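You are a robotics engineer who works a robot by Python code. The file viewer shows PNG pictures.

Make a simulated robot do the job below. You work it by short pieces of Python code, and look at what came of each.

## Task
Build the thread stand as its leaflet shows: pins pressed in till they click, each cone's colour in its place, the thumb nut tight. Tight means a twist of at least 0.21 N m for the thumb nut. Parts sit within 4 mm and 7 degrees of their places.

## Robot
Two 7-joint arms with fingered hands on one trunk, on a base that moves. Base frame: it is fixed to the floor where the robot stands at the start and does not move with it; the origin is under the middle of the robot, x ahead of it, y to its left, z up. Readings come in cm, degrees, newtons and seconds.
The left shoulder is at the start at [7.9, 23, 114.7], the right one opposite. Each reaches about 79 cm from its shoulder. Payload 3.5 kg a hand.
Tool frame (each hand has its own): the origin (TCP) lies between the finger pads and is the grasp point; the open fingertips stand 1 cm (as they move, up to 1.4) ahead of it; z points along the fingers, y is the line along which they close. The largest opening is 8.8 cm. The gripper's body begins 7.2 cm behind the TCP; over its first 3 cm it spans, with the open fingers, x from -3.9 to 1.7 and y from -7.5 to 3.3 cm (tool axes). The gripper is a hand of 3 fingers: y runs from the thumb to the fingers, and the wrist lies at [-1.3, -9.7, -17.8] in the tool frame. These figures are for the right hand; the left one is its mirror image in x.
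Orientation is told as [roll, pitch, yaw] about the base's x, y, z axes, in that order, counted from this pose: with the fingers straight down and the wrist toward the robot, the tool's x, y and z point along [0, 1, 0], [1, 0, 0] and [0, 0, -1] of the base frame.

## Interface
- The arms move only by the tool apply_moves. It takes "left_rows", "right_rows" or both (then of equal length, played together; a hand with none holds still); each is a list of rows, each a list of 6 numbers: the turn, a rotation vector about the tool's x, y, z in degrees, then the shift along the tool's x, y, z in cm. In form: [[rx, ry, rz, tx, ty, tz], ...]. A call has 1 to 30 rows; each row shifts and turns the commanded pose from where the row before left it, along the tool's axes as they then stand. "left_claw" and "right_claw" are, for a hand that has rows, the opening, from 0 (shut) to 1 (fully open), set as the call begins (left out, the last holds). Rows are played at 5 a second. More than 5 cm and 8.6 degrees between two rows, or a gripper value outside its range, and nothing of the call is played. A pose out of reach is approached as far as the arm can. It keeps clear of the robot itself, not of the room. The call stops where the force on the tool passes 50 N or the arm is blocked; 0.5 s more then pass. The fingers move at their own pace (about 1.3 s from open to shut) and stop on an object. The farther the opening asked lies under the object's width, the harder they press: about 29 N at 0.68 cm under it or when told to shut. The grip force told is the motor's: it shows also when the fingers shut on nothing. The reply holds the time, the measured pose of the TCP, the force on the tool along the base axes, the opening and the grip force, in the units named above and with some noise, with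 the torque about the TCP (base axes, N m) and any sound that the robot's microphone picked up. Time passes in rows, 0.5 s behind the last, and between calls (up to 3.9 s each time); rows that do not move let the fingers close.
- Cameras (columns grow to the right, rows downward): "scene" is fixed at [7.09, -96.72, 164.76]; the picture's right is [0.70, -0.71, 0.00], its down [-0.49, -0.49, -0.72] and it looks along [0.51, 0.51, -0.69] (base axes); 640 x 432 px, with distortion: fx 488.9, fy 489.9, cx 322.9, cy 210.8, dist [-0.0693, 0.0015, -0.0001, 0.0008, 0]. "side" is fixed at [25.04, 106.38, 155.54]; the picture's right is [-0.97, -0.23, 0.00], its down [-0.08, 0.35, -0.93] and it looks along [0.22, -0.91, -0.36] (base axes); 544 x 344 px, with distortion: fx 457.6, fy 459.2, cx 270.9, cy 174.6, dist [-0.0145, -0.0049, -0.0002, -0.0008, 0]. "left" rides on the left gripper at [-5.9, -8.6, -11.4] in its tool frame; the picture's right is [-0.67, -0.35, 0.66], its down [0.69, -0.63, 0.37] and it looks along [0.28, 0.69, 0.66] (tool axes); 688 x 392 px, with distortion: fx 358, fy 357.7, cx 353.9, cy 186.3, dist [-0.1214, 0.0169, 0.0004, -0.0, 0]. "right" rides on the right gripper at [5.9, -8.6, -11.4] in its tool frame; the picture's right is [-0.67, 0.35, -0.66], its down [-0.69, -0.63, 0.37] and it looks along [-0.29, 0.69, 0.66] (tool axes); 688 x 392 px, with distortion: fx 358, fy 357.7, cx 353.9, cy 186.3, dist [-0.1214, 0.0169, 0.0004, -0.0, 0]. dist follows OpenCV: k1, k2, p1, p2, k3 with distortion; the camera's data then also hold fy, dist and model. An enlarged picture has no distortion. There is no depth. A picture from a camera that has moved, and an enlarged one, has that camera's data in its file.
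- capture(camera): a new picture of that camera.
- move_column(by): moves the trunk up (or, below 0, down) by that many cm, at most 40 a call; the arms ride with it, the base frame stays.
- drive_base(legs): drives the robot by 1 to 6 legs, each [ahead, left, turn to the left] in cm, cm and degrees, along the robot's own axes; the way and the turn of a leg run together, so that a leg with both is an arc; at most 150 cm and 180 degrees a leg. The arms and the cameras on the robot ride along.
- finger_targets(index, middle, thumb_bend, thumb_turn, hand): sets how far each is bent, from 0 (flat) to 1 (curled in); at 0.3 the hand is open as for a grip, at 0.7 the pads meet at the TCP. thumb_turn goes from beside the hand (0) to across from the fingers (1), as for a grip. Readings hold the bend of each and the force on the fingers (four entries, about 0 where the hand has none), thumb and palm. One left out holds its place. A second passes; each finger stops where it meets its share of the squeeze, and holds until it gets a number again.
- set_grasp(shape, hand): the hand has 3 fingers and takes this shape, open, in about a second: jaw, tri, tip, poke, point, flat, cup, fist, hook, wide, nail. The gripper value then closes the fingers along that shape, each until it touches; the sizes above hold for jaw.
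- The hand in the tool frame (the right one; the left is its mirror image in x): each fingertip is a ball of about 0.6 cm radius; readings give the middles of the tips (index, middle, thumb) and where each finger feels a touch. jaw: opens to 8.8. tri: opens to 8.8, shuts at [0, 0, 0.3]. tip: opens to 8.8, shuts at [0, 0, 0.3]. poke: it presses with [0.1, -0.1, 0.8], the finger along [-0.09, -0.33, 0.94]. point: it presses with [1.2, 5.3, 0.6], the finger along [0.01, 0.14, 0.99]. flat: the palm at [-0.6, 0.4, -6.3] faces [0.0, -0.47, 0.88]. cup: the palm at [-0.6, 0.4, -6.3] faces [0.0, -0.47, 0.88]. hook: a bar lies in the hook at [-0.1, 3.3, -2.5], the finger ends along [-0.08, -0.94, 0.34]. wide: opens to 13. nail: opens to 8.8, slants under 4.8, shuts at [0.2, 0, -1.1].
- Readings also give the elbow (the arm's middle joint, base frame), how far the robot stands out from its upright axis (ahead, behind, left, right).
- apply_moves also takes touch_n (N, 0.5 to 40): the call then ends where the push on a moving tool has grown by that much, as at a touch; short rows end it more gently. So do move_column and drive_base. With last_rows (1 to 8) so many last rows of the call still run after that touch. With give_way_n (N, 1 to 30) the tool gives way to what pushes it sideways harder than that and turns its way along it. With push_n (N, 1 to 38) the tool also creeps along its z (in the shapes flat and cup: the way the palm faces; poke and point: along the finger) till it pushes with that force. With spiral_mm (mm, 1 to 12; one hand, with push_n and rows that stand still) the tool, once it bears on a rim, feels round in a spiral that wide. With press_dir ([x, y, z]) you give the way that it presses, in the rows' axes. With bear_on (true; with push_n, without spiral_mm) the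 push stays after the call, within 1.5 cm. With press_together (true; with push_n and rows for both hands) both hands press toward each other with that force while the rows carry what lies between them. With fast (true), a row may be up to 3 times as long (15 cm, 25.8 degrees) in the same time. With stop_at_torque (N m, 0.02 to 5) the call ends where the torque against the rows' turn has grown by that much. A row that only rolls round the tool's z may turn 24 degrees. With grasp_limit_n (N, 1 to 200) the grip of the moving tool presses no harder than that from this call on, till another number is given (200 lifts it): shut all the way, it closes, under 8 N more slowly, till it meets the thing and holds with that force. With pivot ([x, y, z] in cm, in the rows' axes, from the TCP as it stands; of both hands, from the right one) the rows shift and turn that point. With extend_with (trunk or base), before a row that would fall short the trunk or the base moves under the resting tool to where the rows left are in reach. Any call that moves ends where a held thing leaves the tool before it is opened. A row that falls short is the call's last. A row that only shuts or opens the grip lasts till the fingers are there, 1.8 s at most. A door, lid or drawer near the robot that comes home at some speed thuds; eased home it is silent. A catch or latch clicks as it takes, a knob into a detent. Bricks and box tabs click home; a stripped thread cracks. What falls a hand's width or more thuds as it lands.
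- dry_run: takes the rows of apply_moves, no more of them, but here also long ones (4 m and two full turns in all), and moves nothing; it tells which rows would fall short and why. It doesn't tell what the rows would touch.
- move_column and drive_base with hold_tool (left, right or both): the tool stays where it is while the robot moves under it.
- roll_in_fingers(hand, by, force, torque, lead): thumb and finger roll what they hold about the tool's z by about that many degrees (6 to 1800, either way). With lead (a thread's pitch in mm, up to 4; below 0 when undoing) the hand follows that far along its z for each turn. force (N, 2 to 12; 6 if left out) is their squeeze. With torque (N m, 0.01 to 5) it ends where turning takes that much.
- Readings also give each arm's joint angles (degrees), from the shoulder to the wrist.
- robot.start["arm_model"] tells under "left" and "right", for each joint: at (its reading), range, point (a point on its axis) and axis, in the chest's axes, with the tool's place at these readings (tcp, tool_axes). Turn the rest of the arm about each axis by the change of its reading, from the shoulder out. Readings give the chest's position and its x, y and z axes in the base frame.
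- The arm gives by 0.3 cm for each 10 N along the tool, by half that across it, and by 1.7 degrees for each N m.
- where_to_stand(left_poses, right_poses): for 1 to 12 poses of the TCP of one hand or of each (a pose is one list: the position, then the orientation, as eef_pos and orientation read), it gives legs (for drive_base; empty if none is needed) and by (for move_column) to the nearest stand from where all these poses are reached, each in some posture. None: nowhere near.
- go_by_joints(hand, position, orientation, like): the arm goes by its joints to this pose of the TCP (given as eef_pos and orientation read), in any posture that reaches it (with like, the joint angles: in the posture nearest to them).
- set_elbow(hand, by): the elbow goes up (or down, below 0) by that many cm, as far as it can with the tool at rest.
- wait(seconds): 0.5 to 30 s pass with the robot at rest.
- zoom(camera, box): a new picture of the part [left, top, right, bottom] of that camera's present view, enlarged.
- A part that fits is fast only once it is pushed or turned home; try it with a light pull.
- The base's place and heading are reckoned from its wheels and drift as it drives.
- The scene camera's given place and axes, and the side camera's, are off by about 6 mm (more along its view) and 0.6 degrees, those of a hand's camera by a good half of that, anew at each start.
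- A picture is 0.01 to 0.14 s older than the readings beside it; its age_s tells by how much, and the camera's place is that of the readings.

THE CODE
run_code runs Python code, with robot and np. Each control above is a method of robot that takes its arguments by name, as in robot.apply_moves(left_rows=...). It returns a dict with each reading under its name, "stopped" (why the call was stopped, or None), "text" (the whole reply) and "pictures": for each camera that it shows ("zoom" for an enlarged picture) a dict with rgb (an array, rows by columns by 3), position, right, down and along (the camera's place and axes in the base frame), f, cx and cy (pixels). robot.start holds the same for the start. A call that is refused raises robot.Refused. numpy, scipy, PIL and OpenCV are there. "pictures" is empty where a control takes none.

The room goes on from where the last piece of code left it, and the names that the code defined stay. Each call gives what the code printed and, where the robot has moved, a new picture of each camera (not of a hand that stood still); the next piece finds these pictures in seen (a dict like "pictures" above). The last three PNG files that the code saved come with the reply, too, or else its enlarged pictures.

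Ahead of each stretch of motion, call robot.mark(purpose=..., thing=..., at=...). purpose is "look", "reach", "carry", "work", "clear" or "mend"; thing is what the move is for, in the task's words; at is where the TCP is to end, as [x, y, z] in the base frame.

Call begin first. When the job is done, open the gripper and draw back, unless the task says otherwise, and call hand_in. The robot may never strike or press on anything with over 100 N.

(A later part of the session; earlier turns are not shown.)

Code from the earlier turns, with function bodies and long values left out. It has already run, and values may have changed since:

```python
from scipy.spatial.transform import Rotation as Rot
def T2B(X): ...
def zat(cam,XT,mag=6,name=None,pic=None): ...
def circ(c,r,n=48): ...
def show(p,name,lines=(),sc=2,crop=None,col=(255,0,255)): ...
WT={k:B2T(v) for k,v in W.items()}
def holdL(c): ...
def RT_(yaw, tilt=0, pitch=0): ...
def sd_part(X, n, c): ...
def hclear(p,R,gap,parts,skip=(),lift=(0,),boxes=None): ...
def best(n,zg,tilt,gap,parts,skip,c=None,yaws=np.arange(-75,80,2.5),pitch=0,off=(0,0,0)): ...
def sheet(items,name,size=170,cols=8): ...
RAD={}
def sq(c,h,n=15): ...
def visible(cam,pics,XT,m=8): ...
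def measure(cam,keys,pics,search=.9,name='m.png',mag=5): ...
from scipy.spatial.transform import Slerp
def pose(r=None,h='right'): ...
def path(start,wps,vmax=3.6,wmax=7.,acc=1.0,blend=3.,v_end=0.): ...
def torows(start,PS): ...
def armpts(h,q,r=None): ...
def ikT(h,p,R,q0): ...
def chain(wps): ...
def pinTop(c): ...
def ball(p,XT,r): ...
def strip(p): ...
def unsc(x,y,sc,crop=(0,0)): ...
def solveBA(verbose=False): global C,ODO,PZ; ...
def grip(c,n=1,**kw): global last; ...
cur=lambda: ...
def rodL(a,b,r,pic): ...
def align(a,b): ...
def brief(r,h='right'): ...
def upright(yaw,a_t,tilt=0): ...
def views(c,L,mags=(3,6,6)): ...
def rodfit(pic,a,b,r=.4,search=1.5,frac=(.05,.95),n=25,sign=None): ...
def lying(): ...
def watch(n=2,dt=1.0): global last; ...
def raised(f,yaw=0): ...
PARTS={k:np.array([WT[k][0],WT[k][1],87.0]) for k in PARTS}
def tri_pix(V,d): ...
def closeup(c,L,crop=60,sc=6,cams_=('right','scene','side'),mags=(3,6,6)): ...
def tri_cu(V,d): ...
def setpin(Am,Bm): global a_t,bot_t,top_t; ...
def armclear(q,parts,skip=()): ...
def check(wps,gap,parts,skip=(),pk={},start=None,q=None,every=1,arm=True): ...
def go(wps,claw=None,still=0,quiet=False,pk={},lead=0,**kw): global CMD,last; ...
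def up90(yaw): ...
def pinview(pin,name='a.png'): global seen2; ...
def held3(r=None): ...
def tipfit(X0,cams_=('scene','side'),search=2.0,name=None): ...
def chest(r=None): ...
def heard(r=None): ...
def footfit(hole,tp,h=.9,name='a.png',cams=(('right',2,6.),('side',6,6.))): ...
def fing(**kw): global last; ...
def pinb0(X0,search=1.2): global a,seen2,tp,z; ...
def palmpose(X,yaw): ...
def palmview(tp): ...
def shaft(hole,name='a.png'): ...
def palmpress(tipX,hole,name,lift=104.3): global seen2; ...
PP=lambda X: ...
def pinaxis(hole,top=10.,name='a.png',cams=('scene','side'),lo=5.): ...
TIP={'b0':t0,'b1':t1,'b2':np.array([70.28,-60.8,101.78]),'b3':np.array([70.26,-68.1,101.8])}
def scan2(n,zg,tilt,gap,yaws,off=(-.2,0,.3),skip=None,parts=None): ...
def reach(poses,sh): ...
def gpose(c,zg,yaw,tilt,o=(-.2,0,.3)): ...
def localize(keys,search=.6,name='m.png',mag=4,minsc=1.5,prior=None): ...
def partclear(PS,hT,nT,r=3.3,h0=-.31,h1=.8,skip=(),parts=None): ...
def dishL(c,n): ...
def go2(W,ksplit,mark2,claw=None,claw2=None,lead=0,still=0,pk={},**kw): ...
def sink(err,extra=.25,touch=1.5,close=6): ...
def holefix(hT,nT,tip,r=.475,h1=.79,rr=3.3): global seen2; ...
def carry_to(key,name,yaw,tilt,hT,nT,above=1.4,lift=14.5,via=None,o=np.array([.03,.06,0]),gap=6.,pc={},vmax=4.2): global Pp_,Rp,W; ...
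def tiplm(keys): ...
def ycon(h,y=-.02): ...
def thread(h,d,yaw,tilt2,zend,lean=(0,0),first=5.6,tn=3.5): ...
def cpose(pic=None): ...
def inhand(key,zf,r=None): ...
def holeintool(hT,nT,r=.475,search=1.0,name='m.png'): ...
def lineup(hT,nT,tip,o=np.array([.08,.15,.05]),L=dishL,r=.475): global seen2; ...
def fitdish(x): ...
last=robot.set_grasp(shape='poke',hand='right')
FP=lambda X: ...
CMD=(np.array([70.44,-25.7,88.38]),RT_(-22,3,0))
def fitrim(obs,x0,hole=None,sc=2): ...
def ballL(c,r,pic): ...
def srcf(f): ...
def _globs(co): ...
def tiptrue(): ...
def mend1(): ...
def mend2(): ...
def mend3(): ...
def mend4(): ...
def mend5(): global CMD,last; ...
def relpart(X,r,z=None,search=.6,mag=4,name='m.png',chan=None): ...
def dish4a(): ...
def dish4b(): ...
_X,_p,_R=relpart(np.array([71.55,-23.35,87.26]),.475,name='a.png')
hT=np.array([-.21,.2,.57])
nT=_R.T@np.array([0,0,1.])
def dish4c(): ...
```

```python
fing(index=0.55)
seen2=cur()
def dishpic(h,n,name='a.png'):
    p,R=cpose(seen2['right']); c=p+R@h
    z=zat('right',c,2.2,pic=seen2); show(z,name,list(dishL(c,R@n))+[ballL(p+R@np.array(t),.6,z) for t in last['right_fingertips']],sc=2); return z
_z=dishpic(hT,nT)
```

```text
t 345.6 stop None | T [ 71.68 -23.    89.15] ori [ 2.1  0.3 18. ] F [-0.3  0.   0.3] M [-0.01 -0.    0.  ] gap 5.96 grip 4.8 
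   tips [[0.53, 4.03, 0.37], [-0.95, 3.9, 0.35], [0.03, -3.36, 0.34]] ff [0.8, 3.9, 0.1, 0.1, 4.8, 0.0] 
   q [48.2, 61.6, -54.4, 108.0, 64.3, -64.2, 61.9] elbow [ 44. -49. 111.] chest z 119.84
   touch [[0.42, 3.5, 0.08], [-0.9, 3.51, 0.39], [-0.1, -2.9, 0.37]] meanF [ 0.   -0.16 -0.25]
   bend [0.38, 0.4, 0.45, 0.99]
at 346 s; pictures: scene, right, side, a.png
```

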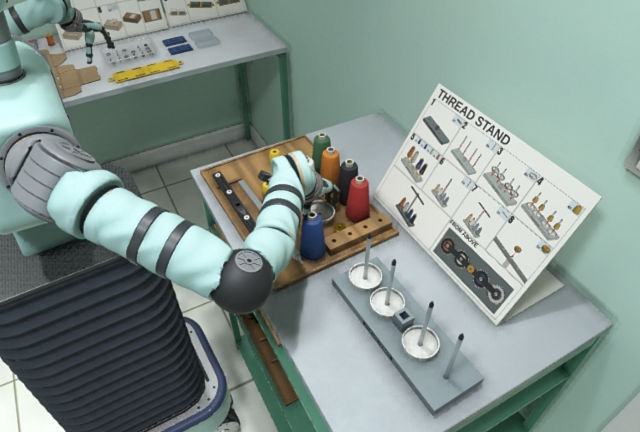

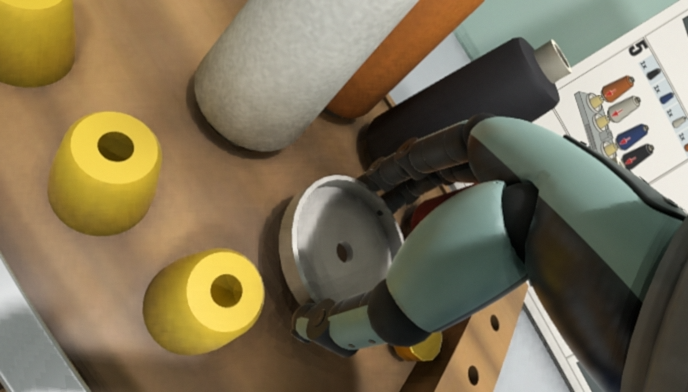

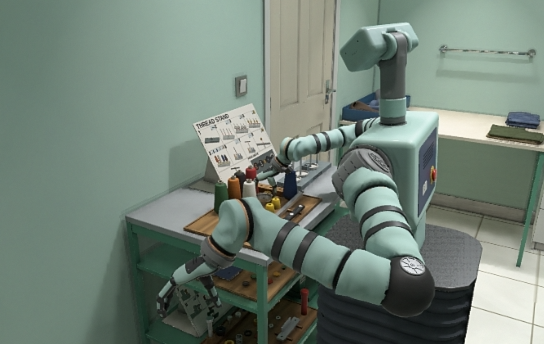

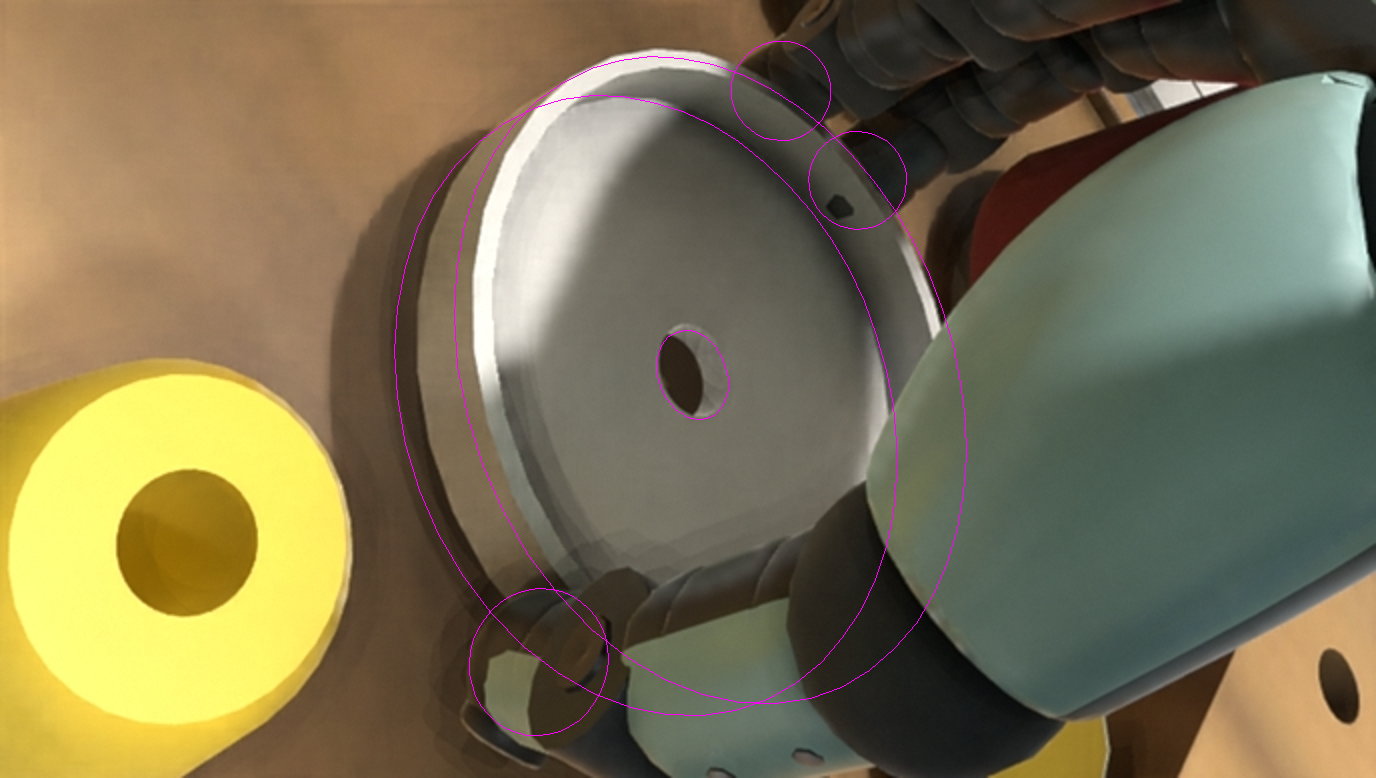

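```python
def dish4d():
    global hT,nT
    p,R=cpose(seen2['right']); c=p+R@hT; n=R@nT
    pts=[(473,300),(478,230),(497,170),(540,105),(590,65),(650,49),(700,53),(745,70),(478,370),(495,440),(520,510),(545,560),(945,325),(925,260),(900,215)]
    c2,n2,e=fitrim([(_z,pts,np.zeros(3))],[*c,0.01,0.01],(_z,(692,371),np.zeros(3)))
    print('in tool',R.T@(c2-p),R.T@n2,e, 'was',hT,nT)
    return R.T@(c2-p),R.T@n2
_h,_n=dish4d()
```

```text
in tool [-0.15  0.18  0.46] [-0.03  0.01 -1.  ] 1.3345140909924154 was [-0.21  0.2   0.57] [ 0.04 -0.   -1.  ]
at 346 s; pictures: none, as the robot has not moved
```

```python
hT=np.array([-.16,.18,.48]); nT=np.array([-.03,.01,-1.])
if carry_to('b3','fourth dish',-18,11.5,hT,nT,via=[71.5,-35,106],lift=13.8,vmax=4.5):
    print(last['stopped'])
    h2_,d_=lineup(hT,nT,TIP['b3'])
    _z=dishpic(h2_,nT,'b.png')
```

```text
20 rows: 1.6black 1.7black 2.0black 2.3black 3.7black 5.1red 5.3red 5.5blue 6.0blue 7.3blue 5.2pinB0 3.5pinB0 4.2pinB1 3.8pinB1 4.1pinB2 3.8pinB2 3.7pinB3 3.2pinB3 2.8pinB3 2.7pinB3
   arm (np.float64(5.3), 'blue', 0) q end [ 38.  90. -34.  54. 126. -63.   9.] elbow [ 34. -55. 121.] err 0.00
  part: 1.4nut 1.7h0 2.9white 3.2white 3.7white 5.1red 5.7red 5.8blue 6.5blue 5.1pinB0 2.7pinB0 3.1pinB0 2.6pinB1 3.4pinB1 2.2pinB2 2.9pinB2 2.1pinB3 2.2pinB3 1.4pinB3 1.0pinB3
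rows 21 miss [ 0.02 -0.15 -0.03] [-0.1  0.  -0.3]
t 350.6 stop None | T [ 70.1  -68.2  103.67] ori [ 11.4   0.  -18.3] F [-0.2 -0.1 -0.4] M [-0.03 -0.01  0.  ] gap 5.92 grip 4.6 
   tips [[0.53, 4.03, 0.37], [-0.95, 3.9, 0.35], [0.05, -3.32, 0.29]] ff [0.5, 4.0, 0.0, 0.0, 4.6, 0.0] 
   q [39.8, 91.9, -38.7, 56.3, 128.8, -60.7, 9.2] elbow [ 34. -56. 122.] chest z 119.7
   touch [[0.4, 3.67, 0.03], [-0.94, 3.51, 0.45], [-0.14, -2.9, 0.34]] meanF None
None
hole in tool [-0.12  0.2   0.48] shift [ 0.04  0.02 -0.  ] score 1.3
camera TCP - read TCP [0.03 0.15 0.02] hole - tip [0.13 0.11 1.44]
at 351 s; pictures: scene, right, side, c.png, a.png, b.png
```

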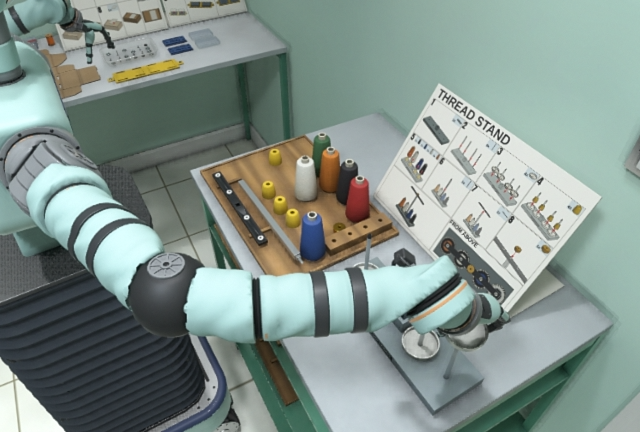

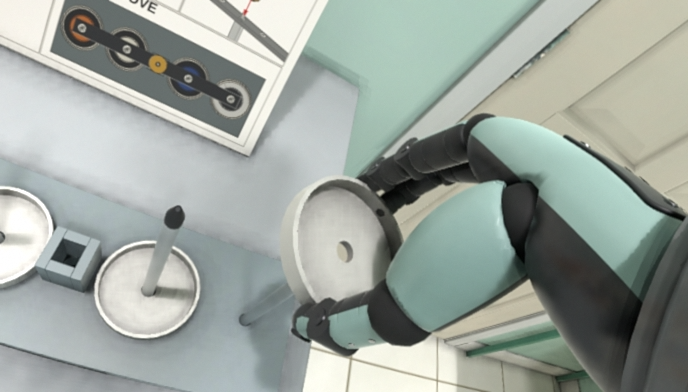

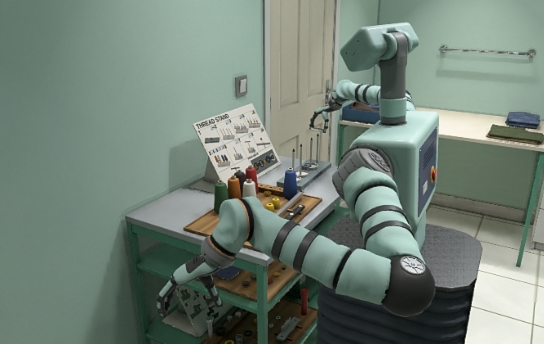

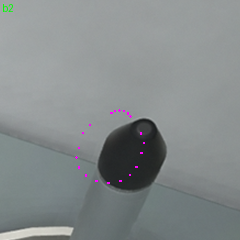

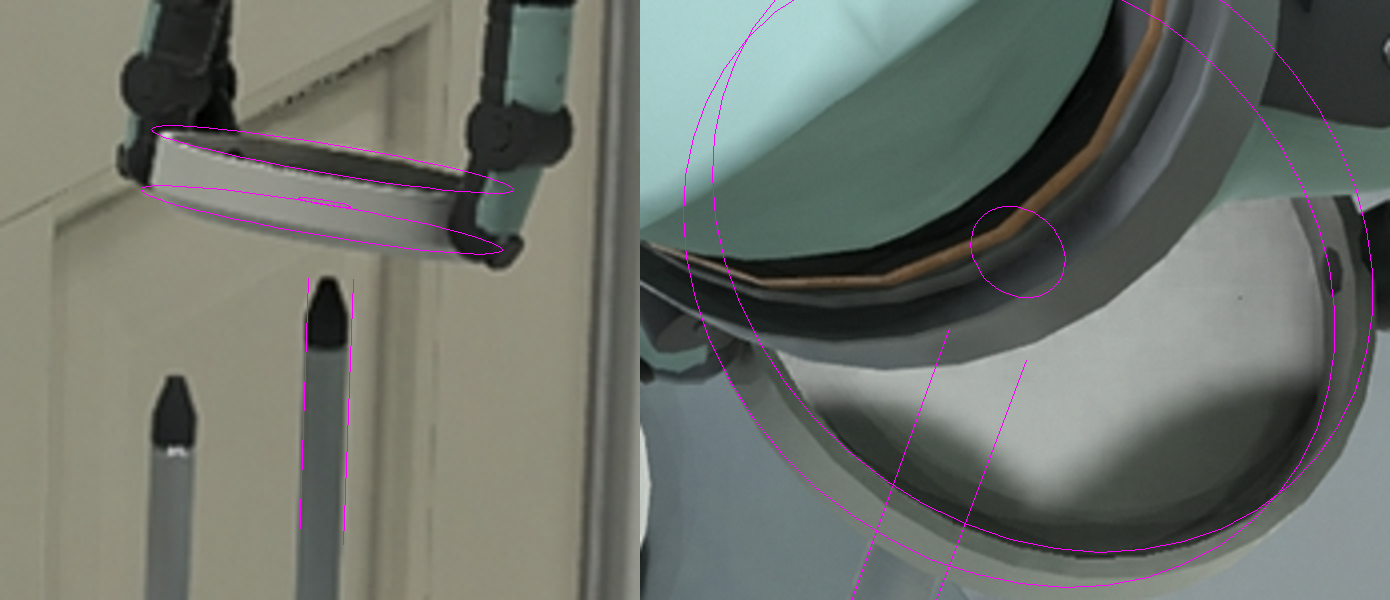

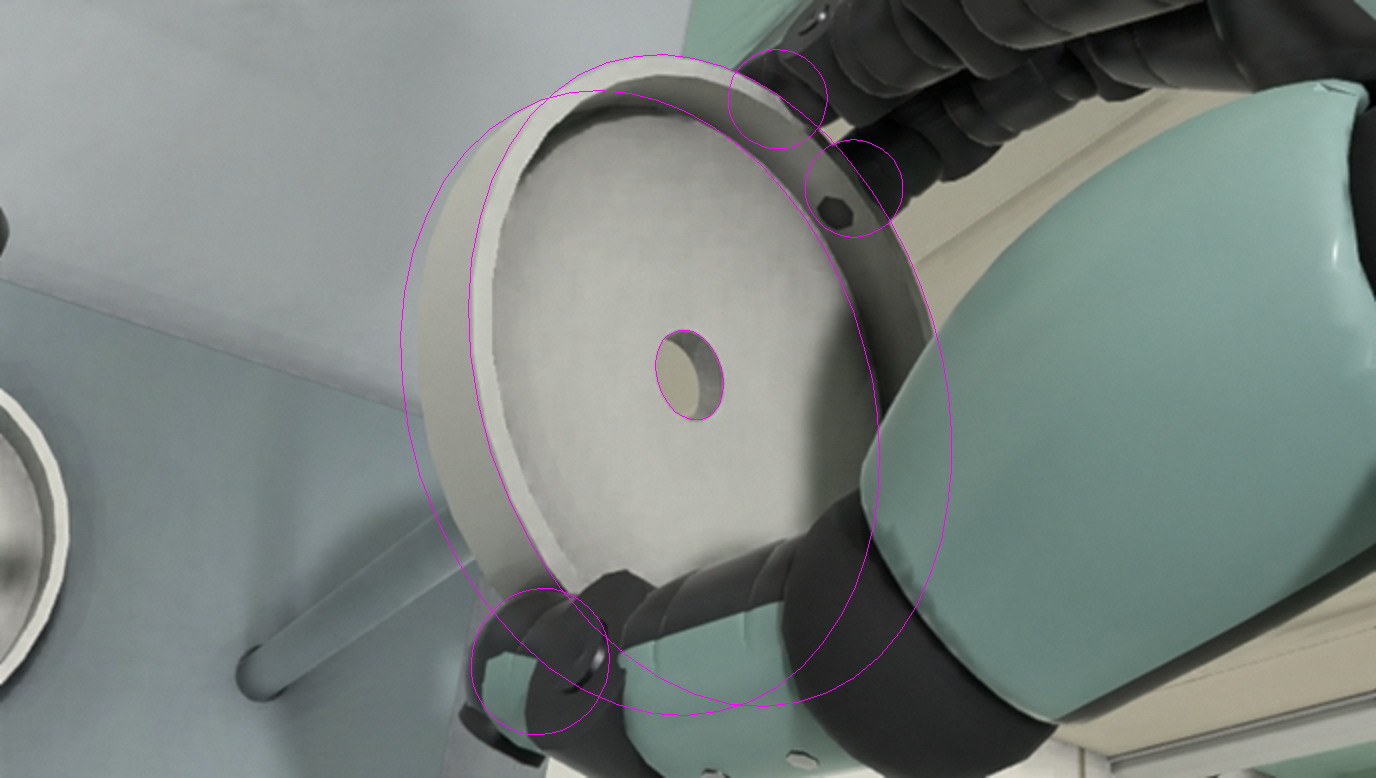

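```python
thread(h2_,np.array([.05,.18,1.42]),-18,19.5,89.45,lean=(0,.1))
seen2=cur(); _V=views(np.array([70.27,-68.0,92]),lambda z:dishL(np.array([70.27,-67.99,88.71]),[0,0,1]),mags=(1.2,6,6))
```

```text
rows 15 miss [-0.09 -0.01  0.02] [-0.1 -0.2 -0.1]
t 354.0 stop None | T [ 69.92 -68.31  97.69] ori [ 19.5  -0.2 -18.1] F [-0.3  0.2  0.1] M [0.   0.   0.02] gap 5.9 grip 4.8 
   tips [[0.53, 4.03, 0.37], [-0.95, 3.9, 0.35], [0.05, -3.32, 0.29]] ff [0.5, 4.0, 0.0, 0.0, 4.6, 0.0] 
   q [34.6, 84.0, -36.0, 46.7, 138.9, -59.0, -2.4] elbow [ 35. -55. 118.] chest z 120.0
   touch [[0.42, 3.55, -0.04], [-0.85, 3.5, 0.39], [-0.11, -2.91, 0.32]] meanF None
rows 18 miss [0.09 0.16 0.11] [-0.  -0.  -0.1]
t 357.9 stop None | T [ 70.08 -68.07  90.04] ori [ 19.5  -0.1 -18.2] F [0.5 1.2 1.8] M [-0.04  0.04  0.  ] gap 5.9 grip 4.6 
   tips [[0.66, 4.19, 0.44], [-0.95, 3.9, 0.35], [0.05, -3.32, 0.29]] ff [0.9, 3.6, 0.0, 0.0, 4.7, 0.1] 
   q [33.9, 73.8, -33.9, 36.6, 137.1, -56.4, -12.0] elbow [ 37. -54. 113.] chest z 120.03
   touch [[0.36, 3.6, 0.13], [-1.01, 3.58, 0.42], [0.04, -2.81, 0.37]] meanF None
at 358 s; pictures: scene, right, side, a.png, b.png, c.png
```

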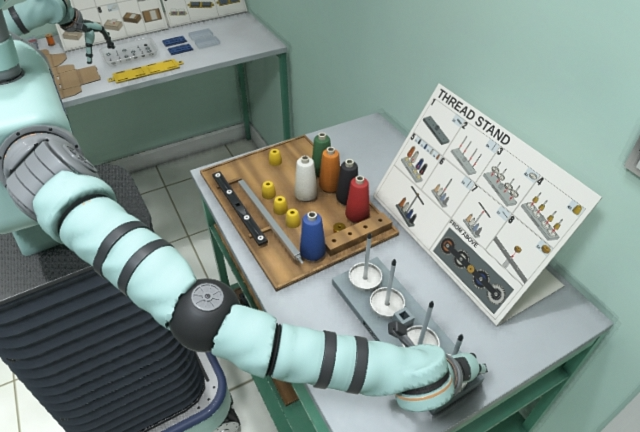

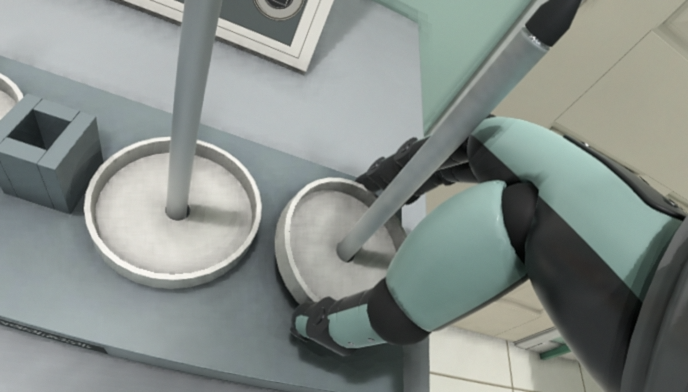

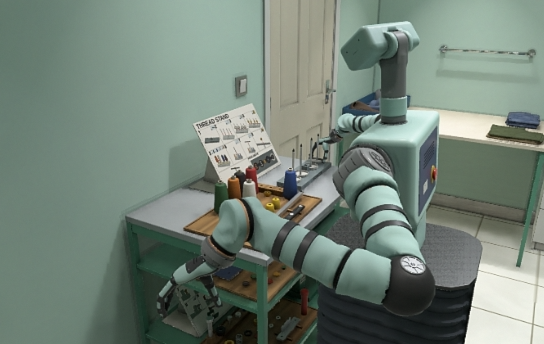

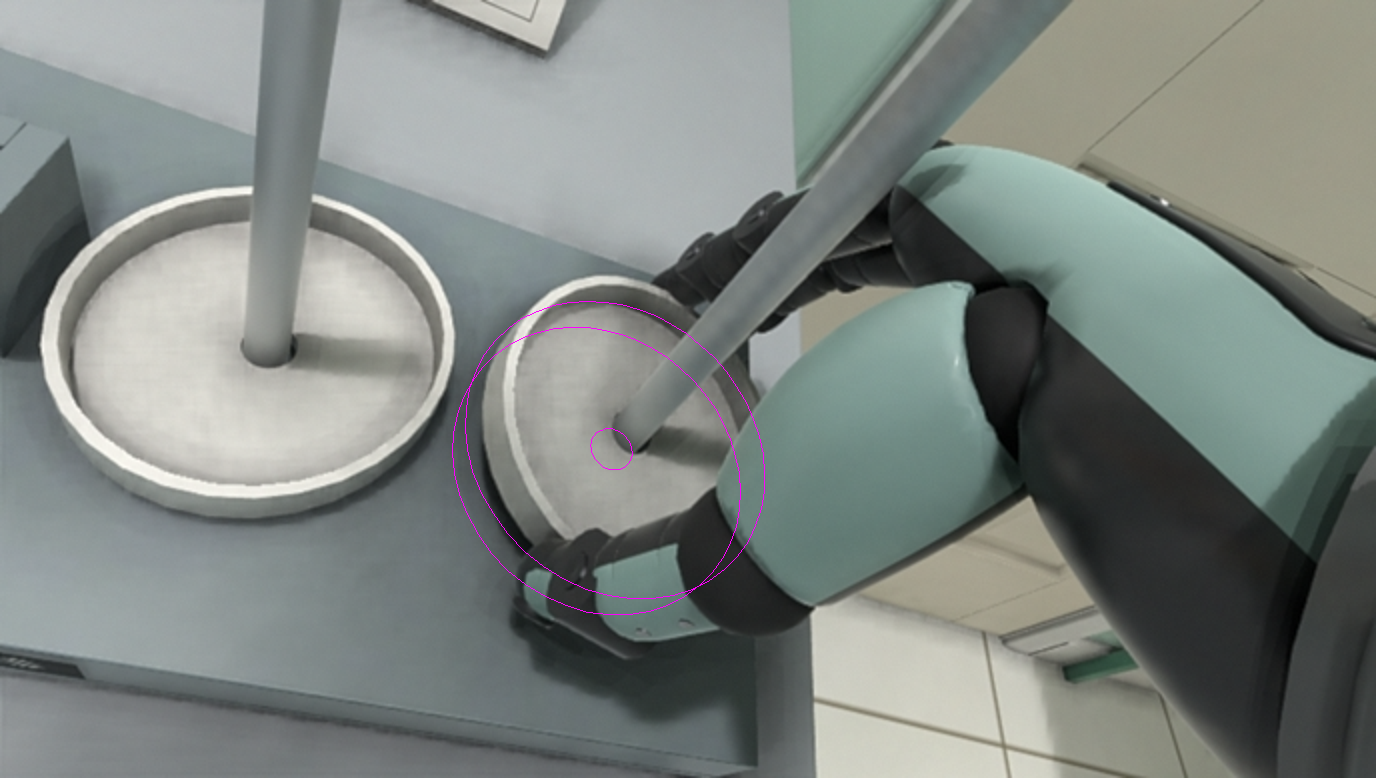

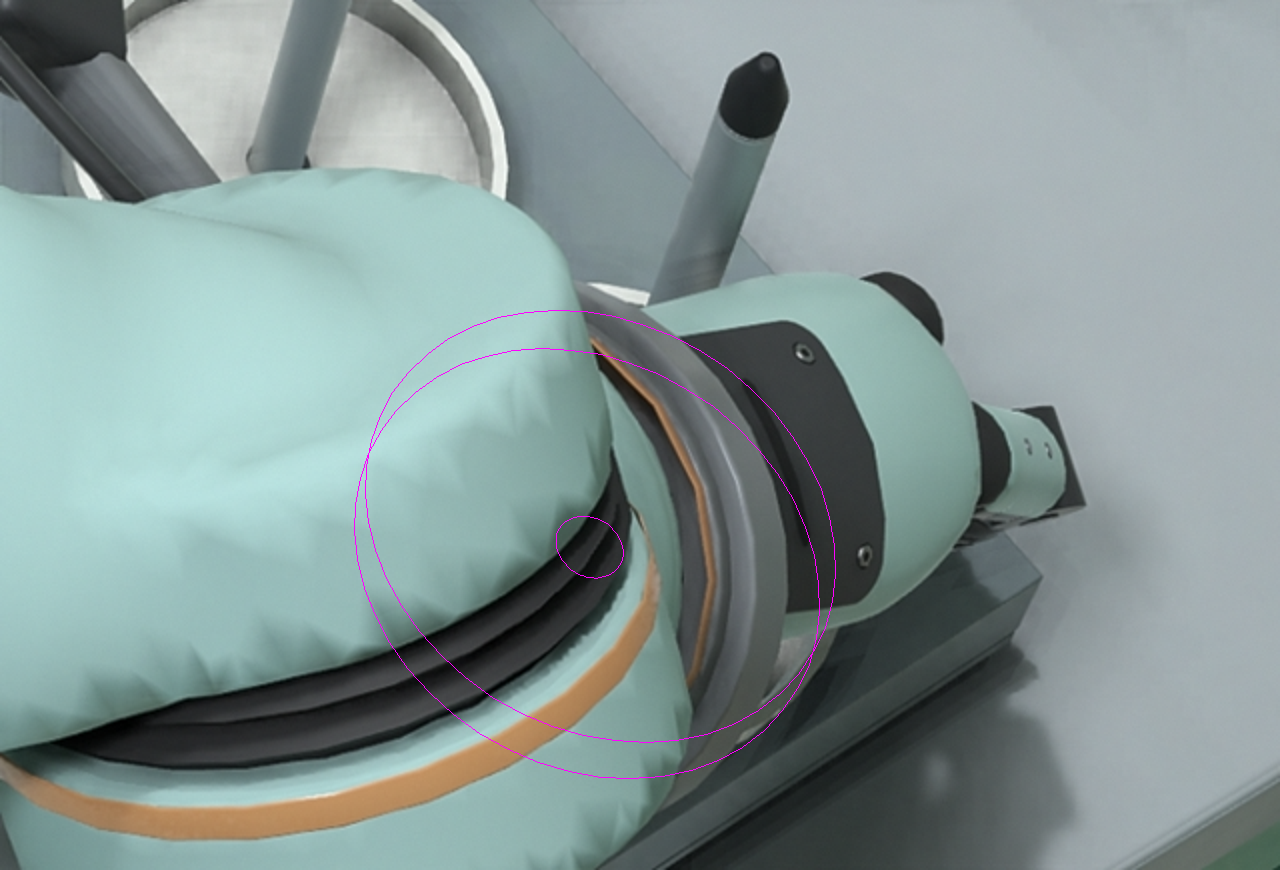

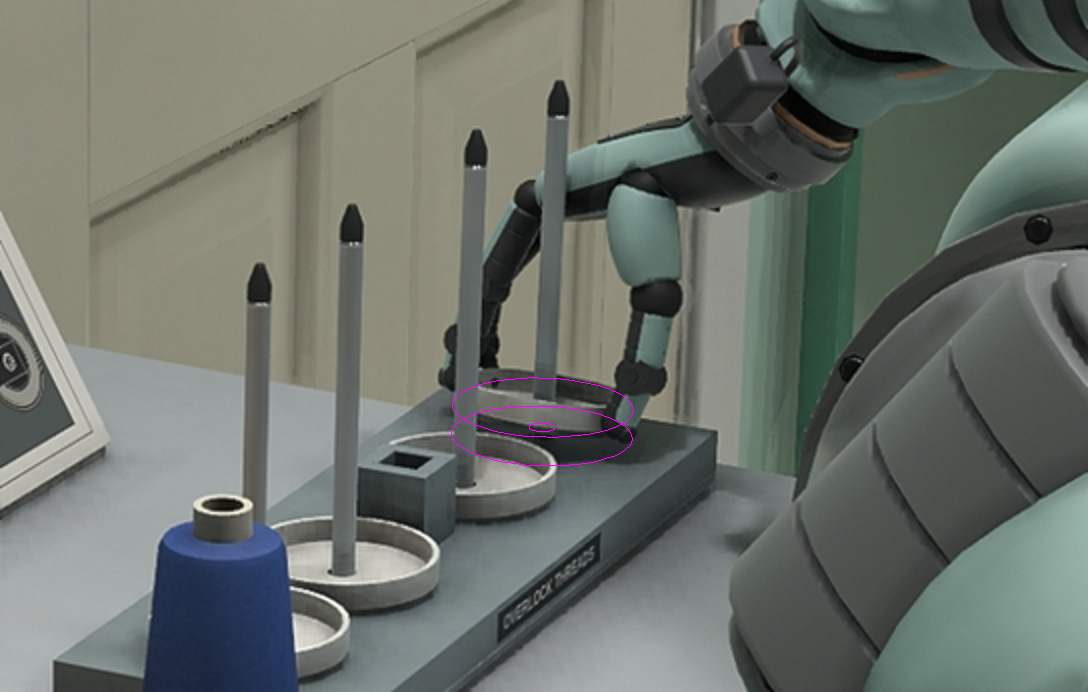

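```python
PARTS['dish3']=np.array([70.27,-67.99,88.4])
for n_ in ['h0','h1','h2','h3']:
    best(n_,89.05,20.5,4.2,PARTS,(n_,),off=(-.2,0,.42))
    print('   ',' '.join('%d:%.1f%s'%((y,)+(lambda a:(a[0],a[1][:4]))(hclear(PARTS[n_]*[1,1,0]+[0,0,89.05]-RT_(y,20.5)@np.array([-.2,0,.42]),RT_(y,20.5),4.2,PARTS,(n_,),(0,1,2,4,6,9,12)))) for y in range(-40,41,10)))
for b_ in ['b0','b1','b2','b3']:
    print(b_,' '.join('%d:%.2f%s'%((y,)+(lambda a:(a[0],a[1][:5]))(hclear(WT[b_]*[1,1,0]+[0,0,90.76]-RT_(y,20.5)@np.array([-.2,0,.42]),RT_(y,20.5),4.2,PARTS,('pinB'+b_[1],),(0,1,2,4,6,9,12)))) for y in range(-30,21,5)))
for tl in (18,19,20,21,22,24): print(tl,hclear(WT['b3']*[1,1,0]+[0,0,90.76]-RT_(-18,tl)@np.array([-.2,0,.42]),RT_(-18,tl),3.,{'pinB3':np.array([70.27,-67.99,86.95])},('plate',),(0,1,2,4,6,9,12)))
print('dish ref',hclear(WT['b3']*[1,1,0]+[0,0,89.6]-RT_(-18,19.5)@h2_,RT_(-18,19.5),6.3,{'pinB3':np.array([70.27,-67.99,86.95])},('plate',),(0,1,2,4,6,9,12)))
srcf(holdL); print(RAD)
```

```text
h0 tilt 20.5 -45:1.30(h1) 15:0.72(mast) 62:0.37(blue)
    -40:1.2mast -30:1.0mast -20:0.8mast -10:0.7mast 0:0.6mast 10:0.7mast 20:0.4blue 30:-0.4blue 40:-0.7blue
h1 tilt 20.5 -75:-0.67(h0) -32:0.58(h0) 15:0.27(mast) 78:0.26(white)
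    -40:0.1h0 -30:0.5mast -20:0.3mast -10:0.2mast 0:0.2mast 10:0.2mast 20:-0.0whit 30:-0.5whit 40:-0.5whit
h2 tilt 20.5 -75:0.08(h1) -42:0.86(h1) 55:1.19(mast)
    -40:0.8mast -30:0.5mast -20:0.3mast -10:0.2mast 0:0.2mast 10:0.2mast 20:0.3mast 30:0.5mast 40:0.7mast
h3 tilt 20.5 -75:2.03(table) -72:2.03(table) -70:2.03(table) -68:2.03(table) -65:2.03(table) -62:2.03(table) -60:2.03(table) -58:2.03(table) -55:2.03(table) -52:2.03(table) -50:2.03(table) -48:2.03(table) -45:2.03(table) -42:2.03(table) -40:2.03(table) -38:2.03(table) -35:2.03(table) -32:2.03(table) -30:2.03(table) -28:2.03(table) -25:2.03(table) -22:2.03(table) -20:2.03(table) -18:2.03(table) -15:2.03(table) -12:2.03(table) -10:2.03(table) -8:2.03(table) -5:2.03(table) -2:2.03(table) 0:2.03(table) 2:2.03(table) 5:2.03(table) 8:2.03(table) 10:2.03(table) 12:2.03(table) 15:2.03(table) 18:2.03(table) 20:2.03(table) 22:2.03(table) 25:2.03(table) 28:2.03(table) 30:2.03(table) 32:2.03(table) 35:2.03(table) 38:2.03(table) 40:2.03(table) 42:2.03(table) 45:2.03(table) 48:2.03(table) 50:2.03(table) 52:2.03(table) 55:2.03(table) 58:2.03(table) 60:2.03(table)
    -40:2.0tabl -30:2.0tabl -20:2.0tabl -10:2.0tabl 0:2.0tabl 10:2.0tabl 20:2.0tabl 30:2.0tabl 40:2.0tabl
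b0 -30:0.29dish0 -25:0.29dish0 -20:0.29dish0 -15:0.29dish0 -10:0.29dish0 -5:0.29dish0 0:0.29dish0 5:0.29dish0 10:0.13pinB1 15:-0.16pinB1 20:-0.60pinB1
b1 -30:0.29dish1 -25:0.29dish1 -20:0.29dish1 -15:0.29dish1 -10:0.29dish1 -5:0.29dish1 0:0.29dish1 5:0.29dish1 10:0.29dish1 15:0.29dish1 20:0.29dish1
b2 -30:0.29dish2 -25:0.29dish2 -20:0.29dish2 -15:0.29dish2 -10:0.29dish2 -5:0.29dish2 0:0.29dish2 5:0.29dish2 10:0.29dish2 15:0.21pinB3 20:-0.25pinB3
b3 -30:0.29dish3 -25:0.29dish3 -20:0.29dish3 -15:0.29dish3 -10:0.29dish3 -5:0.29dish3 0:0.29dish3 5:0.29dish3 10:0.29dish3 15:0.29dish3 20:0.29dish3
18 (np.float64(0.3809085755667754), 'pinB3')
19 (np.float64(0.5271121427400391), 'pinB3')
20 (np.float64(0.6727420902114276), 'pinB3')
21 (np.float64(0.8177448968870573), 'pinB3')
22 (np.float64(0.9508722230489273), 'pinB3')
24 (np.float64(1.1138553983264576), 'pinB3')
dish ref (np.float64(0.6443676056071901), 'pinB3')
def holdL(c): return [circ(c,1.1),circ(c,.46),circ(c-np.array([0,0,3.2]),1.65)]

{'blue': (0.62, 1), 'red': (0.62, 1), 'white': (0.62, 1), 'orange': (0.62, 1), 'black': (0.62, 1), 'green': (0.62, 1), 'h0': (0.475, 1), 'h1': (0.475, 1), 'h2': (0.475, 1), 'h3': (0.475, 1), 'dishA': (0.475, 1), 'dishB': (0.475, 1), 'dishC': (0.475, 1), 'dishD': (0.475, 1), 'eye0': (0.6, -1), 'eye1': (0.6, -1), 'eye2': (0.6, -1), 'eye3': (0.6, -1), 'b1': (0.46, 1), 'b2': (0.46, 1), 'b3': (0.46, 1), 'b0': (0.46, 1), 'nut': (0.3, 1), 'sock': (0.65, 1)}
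at 358 s; pictures: none, as the robot has not moved
```

```python
HT=19.5; HO=np.array([-.2,0,.42]); ZH=89.15
def hpose(n,yaw,o=np.array([.08,.15,.03])):
    R=RT_(yaw,HT); return PARTS[n]*[1,1,0]+[0,0,ZH]-R@HO-o,R
def leave_and_reach(thing,nxt,G,Rg,gap,above,up=14.6,via=None,skip=(),lean=(-.08,-.2),vmax=4.3,zc=105.,dry=False):
    p,R=CMD; Rm=Slerp([0,1],Rot.from_matrix([R,Rg]))(.6).as_matrix()
    top=p+[lean[0],lean[1],up]
    W_=[(p+[lean[0],lean[1],4],R,2.2,2),(top,R,3.2,2.2),(np.array([69,-38,zc]) if via is None else np.array(via),Rm,None,5),(np.r_[G[:2],max(G[2]+above+3,102.)],Rg,None,4),(G+[0,0,above],Rg,2.5)]
    PS,_=check(W_,gap,PARTS,start=CMD,pk=dict(vmax=vmax,acc=1.),skip=skip); chain([w[:2] for w in W_]+[(G,Rg)])
    if dry: return
    robot.mark(purpose='clear',thing=thing,at=list(T2B(top)))
    grip(gap/8.8,n=1)
    robot.mark(purpose='reach',thing=nxt,at=list(T2B(G)))
    go(W_,pk=dict(vmax=vmax,acc=1.),still=1)
G,Rg=hpose('h0',-35)
leave_and_reach('fourth dish','first holder',G,Rg,7.4,4.8,skip=('dish3',),dry=True)
check([(G,Rg)],3.9,PARTS,start=(G+[0,0,4.8],Rg),skip=('h0',),arm=False)
```

```text
22 rows: 0.8pinB3 0.9pinB3 1.0pinB3 1.9pinB3 3.0pinB3 3.2pinB3 3.1pinB3 3.7pinB2 3.1pinB2 4.3pinB1 2.7pinB1 3.7pinB0 2.6pinB0 4.7pinB0 4.8blue 5.3blue 5.6blue 5.7blue 5.1blue 4.0blue 3.5blue 3.3blue
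   arm (np.float64(8.4), 'pinB3', 0) q end [  41.   56.  -47.  129.   62. -113.  146.] elbow [ 43. -48. 107.] err 0.00
every row is in reach
4 rows: 3.2blue 2.3mast 1.4mast 1.2mast
at 358 s; pictures: scene, side
```

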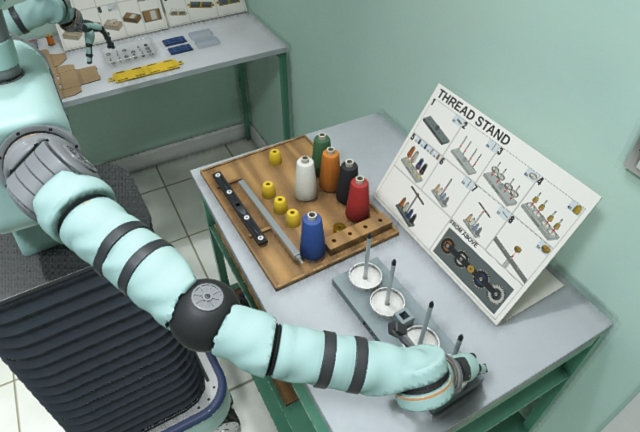

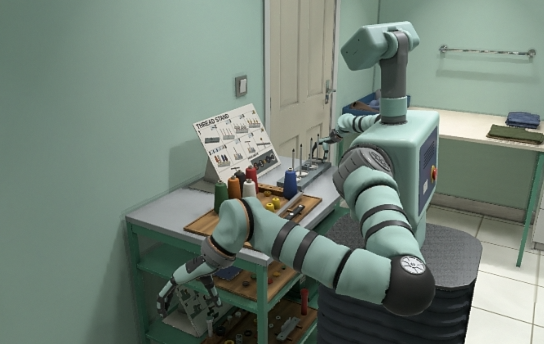

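```python
G,Rg=hpose('h0',-30)
leave_and_reach('fourth dish','first holder',G,Rg,7.4,4.6,skip=('dish3',))
print(heard.__doc__ if heard.__doc__ else '', [l for l in last['text'].split('\n') if 'sound' in l or 'heard' in l])
_X,_p,_R=relpart(WT['h0']-[.08,.15,.03],.475)
_z=zat('scene',(70.3,-62,89),4); show(_z,'b.png',sum([list(dishL(WT[b]+[0,0,.31],[0,0,1])) for b in ('b1','b2','b3')],[]))
```

```text
22 rows: 0.8pinB3 0.9pinB3 1.0pinB3 2.0pinB3 3.0pinB3 3.2pinB3 3.1pinB3 3.6pinB2 3.3pinB2 4.3pinB1 2.8pinB1 3.6pinB0 2.8pinB0 5.1pinB0 4.8blue 5.5blue 5.8blue 6.0blue 5.4blue 4.4blue 3.7blue 3.5blue
   arm (np.float64(8.4), 'pinB3', 0) q end [  40.   57.  -46.  129.   59. -106.  138.] elbow [ 42. -48. 108.] err 0.00
every row is in reach
t 359.1 stop None | T [ 70.08 -68.09  89.99] ori [ 19.5  -0.2 -18.1] F [-0.4  0.1 -0.1] M [ 0.   -0.01  0.03] gap 7.64 grip 0.1 
   tips [[0.5, 4.11, 0.53], [-0.92, 4.29, 0.4], [-0.05, -4.27, 0.32]] ff [0.1, 0.0, 0.1, 0.0, 0.1, 0.0] 
   q [33.9, 73.7, -33.9, 36.6, 137.1, -56.4, -12.1] elbow [ 37. -54. 113.] chest z 120.03
   touch None meanF [0.17 0.48 0.06]
rows 23 miss [-0.04  0.25 -0.07] [-0.2 -0.2 -0.1]
t 364.7 stop None | T [ 65.96 -21.04  94.11] ori [ 19.4  -0.3 -30.1] F [-0.2  0.4 -0.6] M [-0.02 -0.01 -0.01] gap 7.66 grip 0.1 
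   tips [[0.56, 3.99, 0.55], [-0.92, 4.29, 0.4], [0.12, -4.38, 0.31]] ff [0.0, 0.0, 0.1, 0.0, 0.1, 0.0] 
   q [49.0, 62.7, -57.2, 130.7, 59.6, -101.7, 145.1] elbow [ 44. -49. 111.] chest z 119.86
   touch None meanF None
 []
seen at [ 66.   -21.25  90.18] in tool [-1.36  0.05  3.64] score 1.5 cpose [ 65.98 -21.14  94.06]
at 365 s; pictures: scene, right, side, m.png, b.png
```

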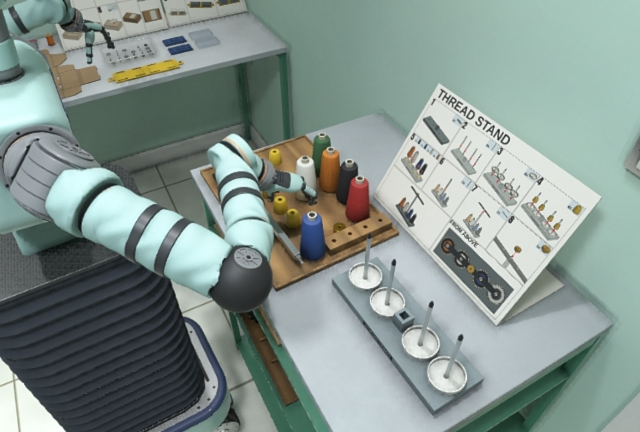

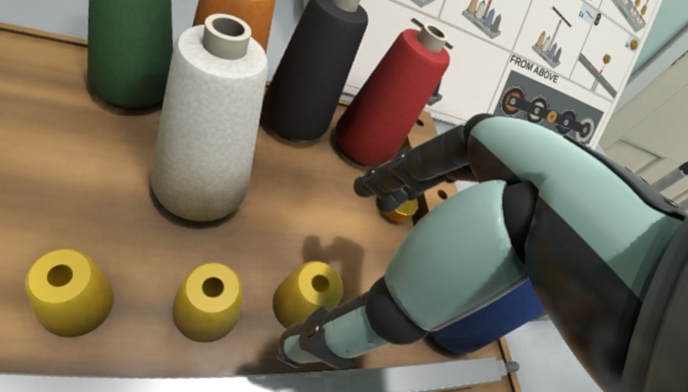

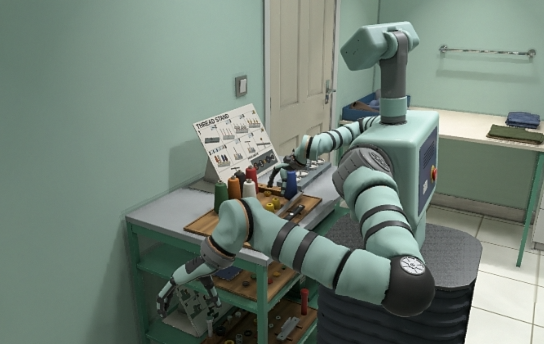

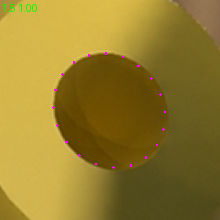

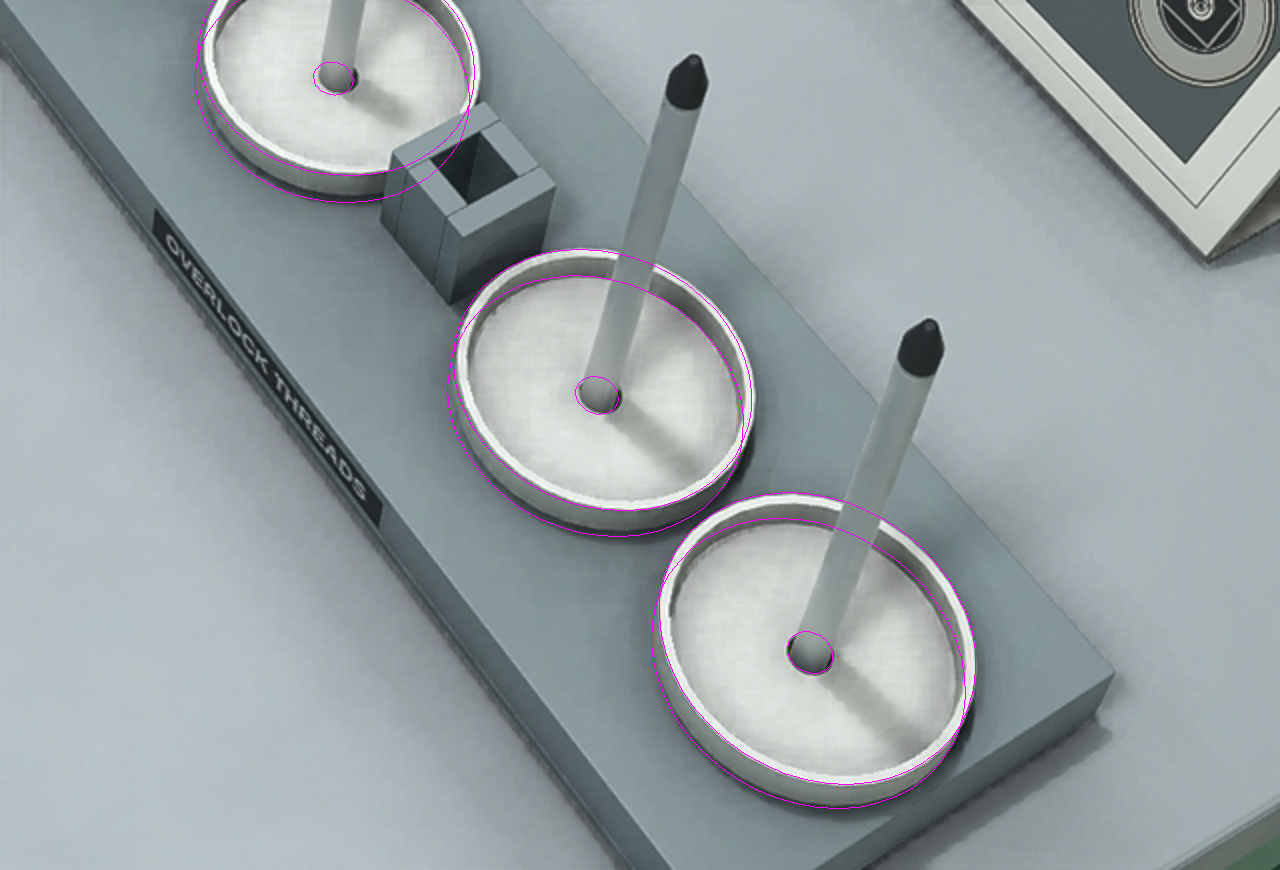

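```python
def hdown(X,p,Rg,gap=4.0,drift=(0.05,0,0)):
    tgt=X-[0,0,90.21-ZH]-Rg@HO
    go([(CMD[0]+tgt-p+drift,Rg,1.1)],claw=gap/8.8,touch_n=3,pk=dict(acc=.7))
    X2,p2,R2=relpart(X,.475); e=R2.T@(X2-[0,0,90.21-ZH]-p2)-HO; print('axis off in tool',e); return X2,p2,R2,e
_X,_p,_R,_e=hdown(_X,_p,Rg)
```

```text
rows 6 miss [-0.07 -0.08 -0.09] [-0.2 -0.2 -0.1]
t 366.9 stop None | T [ 66.01 -21.37  89.59] ori [ 19.4  -0.3 -30.1] F [ 0.  -0.1 -0.5] M [-0.01 -0.03 -0.01] gap 4.03 grip 0.1 
   tips [[0.51, 2.62, 0.43], [-0.89, 2.55, 0.27], [-0.07, -2.7, 0.25]] ff [0.0, 0.1, 0.0, 0.0, 0.0, 0.1] 
   q [45.4, 60.7, -61.0, 126.7, 50.3, -95.7, 143.6] elbow [ 43. -49. 109.] chest z 119.84
   touch None meanF None
seen at [ 66.04 -21.24  90.18] in tool [ 0.22 -0.06 -0.51] score 2.0 cpose [ 66.07 -21.3   89.62]
axis off in tool [ 0.07 -0.06  0.07]
at 367 s; pictures: scene, right, side, m.png
```

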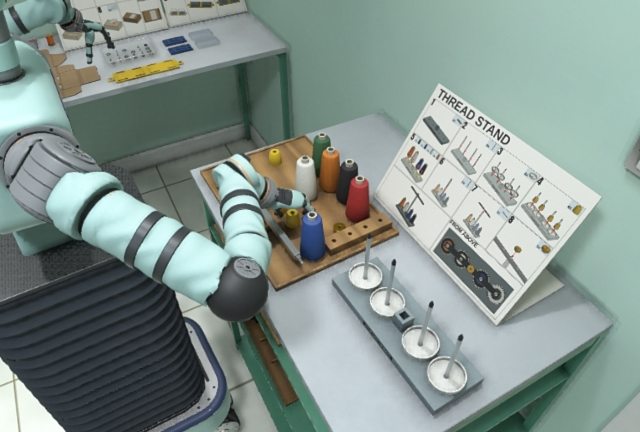

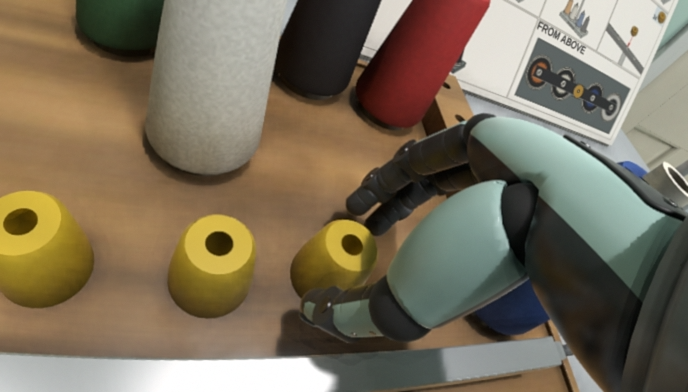

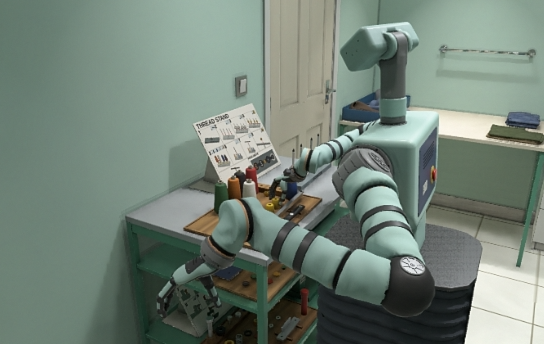

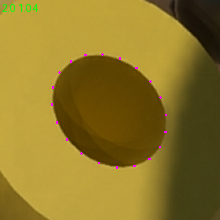

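```python
ZH=88.95
def hgrip(X,f=7):
    grip(0,n=2,grasp_limit_n=f)
    X2,p2,R2=relpart(X,.475); return R2.T@(X2-p2),R2.T@np.array([0,0,1.])
go([(CMD[0]+[0,0,-.2],Rg,.3)],quiet=True)
hT,nT=hgrip(_X)
def holderL(c,n):
    A_=align([0,0,1],n); return [circ([0,0,0],1.1)@A_.T+c,circ([0,0,0],.475)@A_.T+c,circ([0,0,-3.2],1.68)@A_.T+c,circ([0,0,-.28],1.33)@A_.T+c]
def partpic(h,n,L,name='a.png',mag=3.,dz=0):
    p,R=cpose(seen2['right']); c=p+R@h
    z=zat('right',c+R@n*dz,mag,pic=seen2); show(z,name,list(L(c,R@n))+[ballL(p+R@np.array(t),.6,z) for t in last['right_fingertips']],sc=2); return z
seen2=cur(); _z=partpic(hT,nT,holderL,dz=-1.4)
```

```text
rows 1 miss [-0.12  0.04 -0.18] [-0.2 -0.1 -0.1]
t 368.9 stop None | T [ 65.95 -21.27  89.28] ori [ 19.4  -0.2 -30.2] F [-0.2 -0.1 -0.3] M [ 0.03 -0.    0.02] gap 2.26 grip 5.3 
   tips [[0.5, 1.63, 0.27], [-0.88, 1.55, 0.33], [0.0, -1.93, 0.29]] ff [3.3, 1.9, 0.0, 0.1, 5.3, 0.0] 
   q [45.2, 60.6, -61.2, 126.4, 49.8, -95.3, 143.5] elbow [ 43. -49. 109.] chest z 119.84
   touch [[0.33, 1.27, 0.32], [-1.04, 1.27, 0.39], [-0.13, -1.54, 0.27]] meanF [0.11 0.05 0.28]
seen at [ 65.99 -21.44  90.18] in tool [ 0.19 -0.06 -0.73] score 1.9 cpose [ 66.08 -21.42  89.43]
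at 369 s; pictures: scene, right, side, m.png, a.png
```

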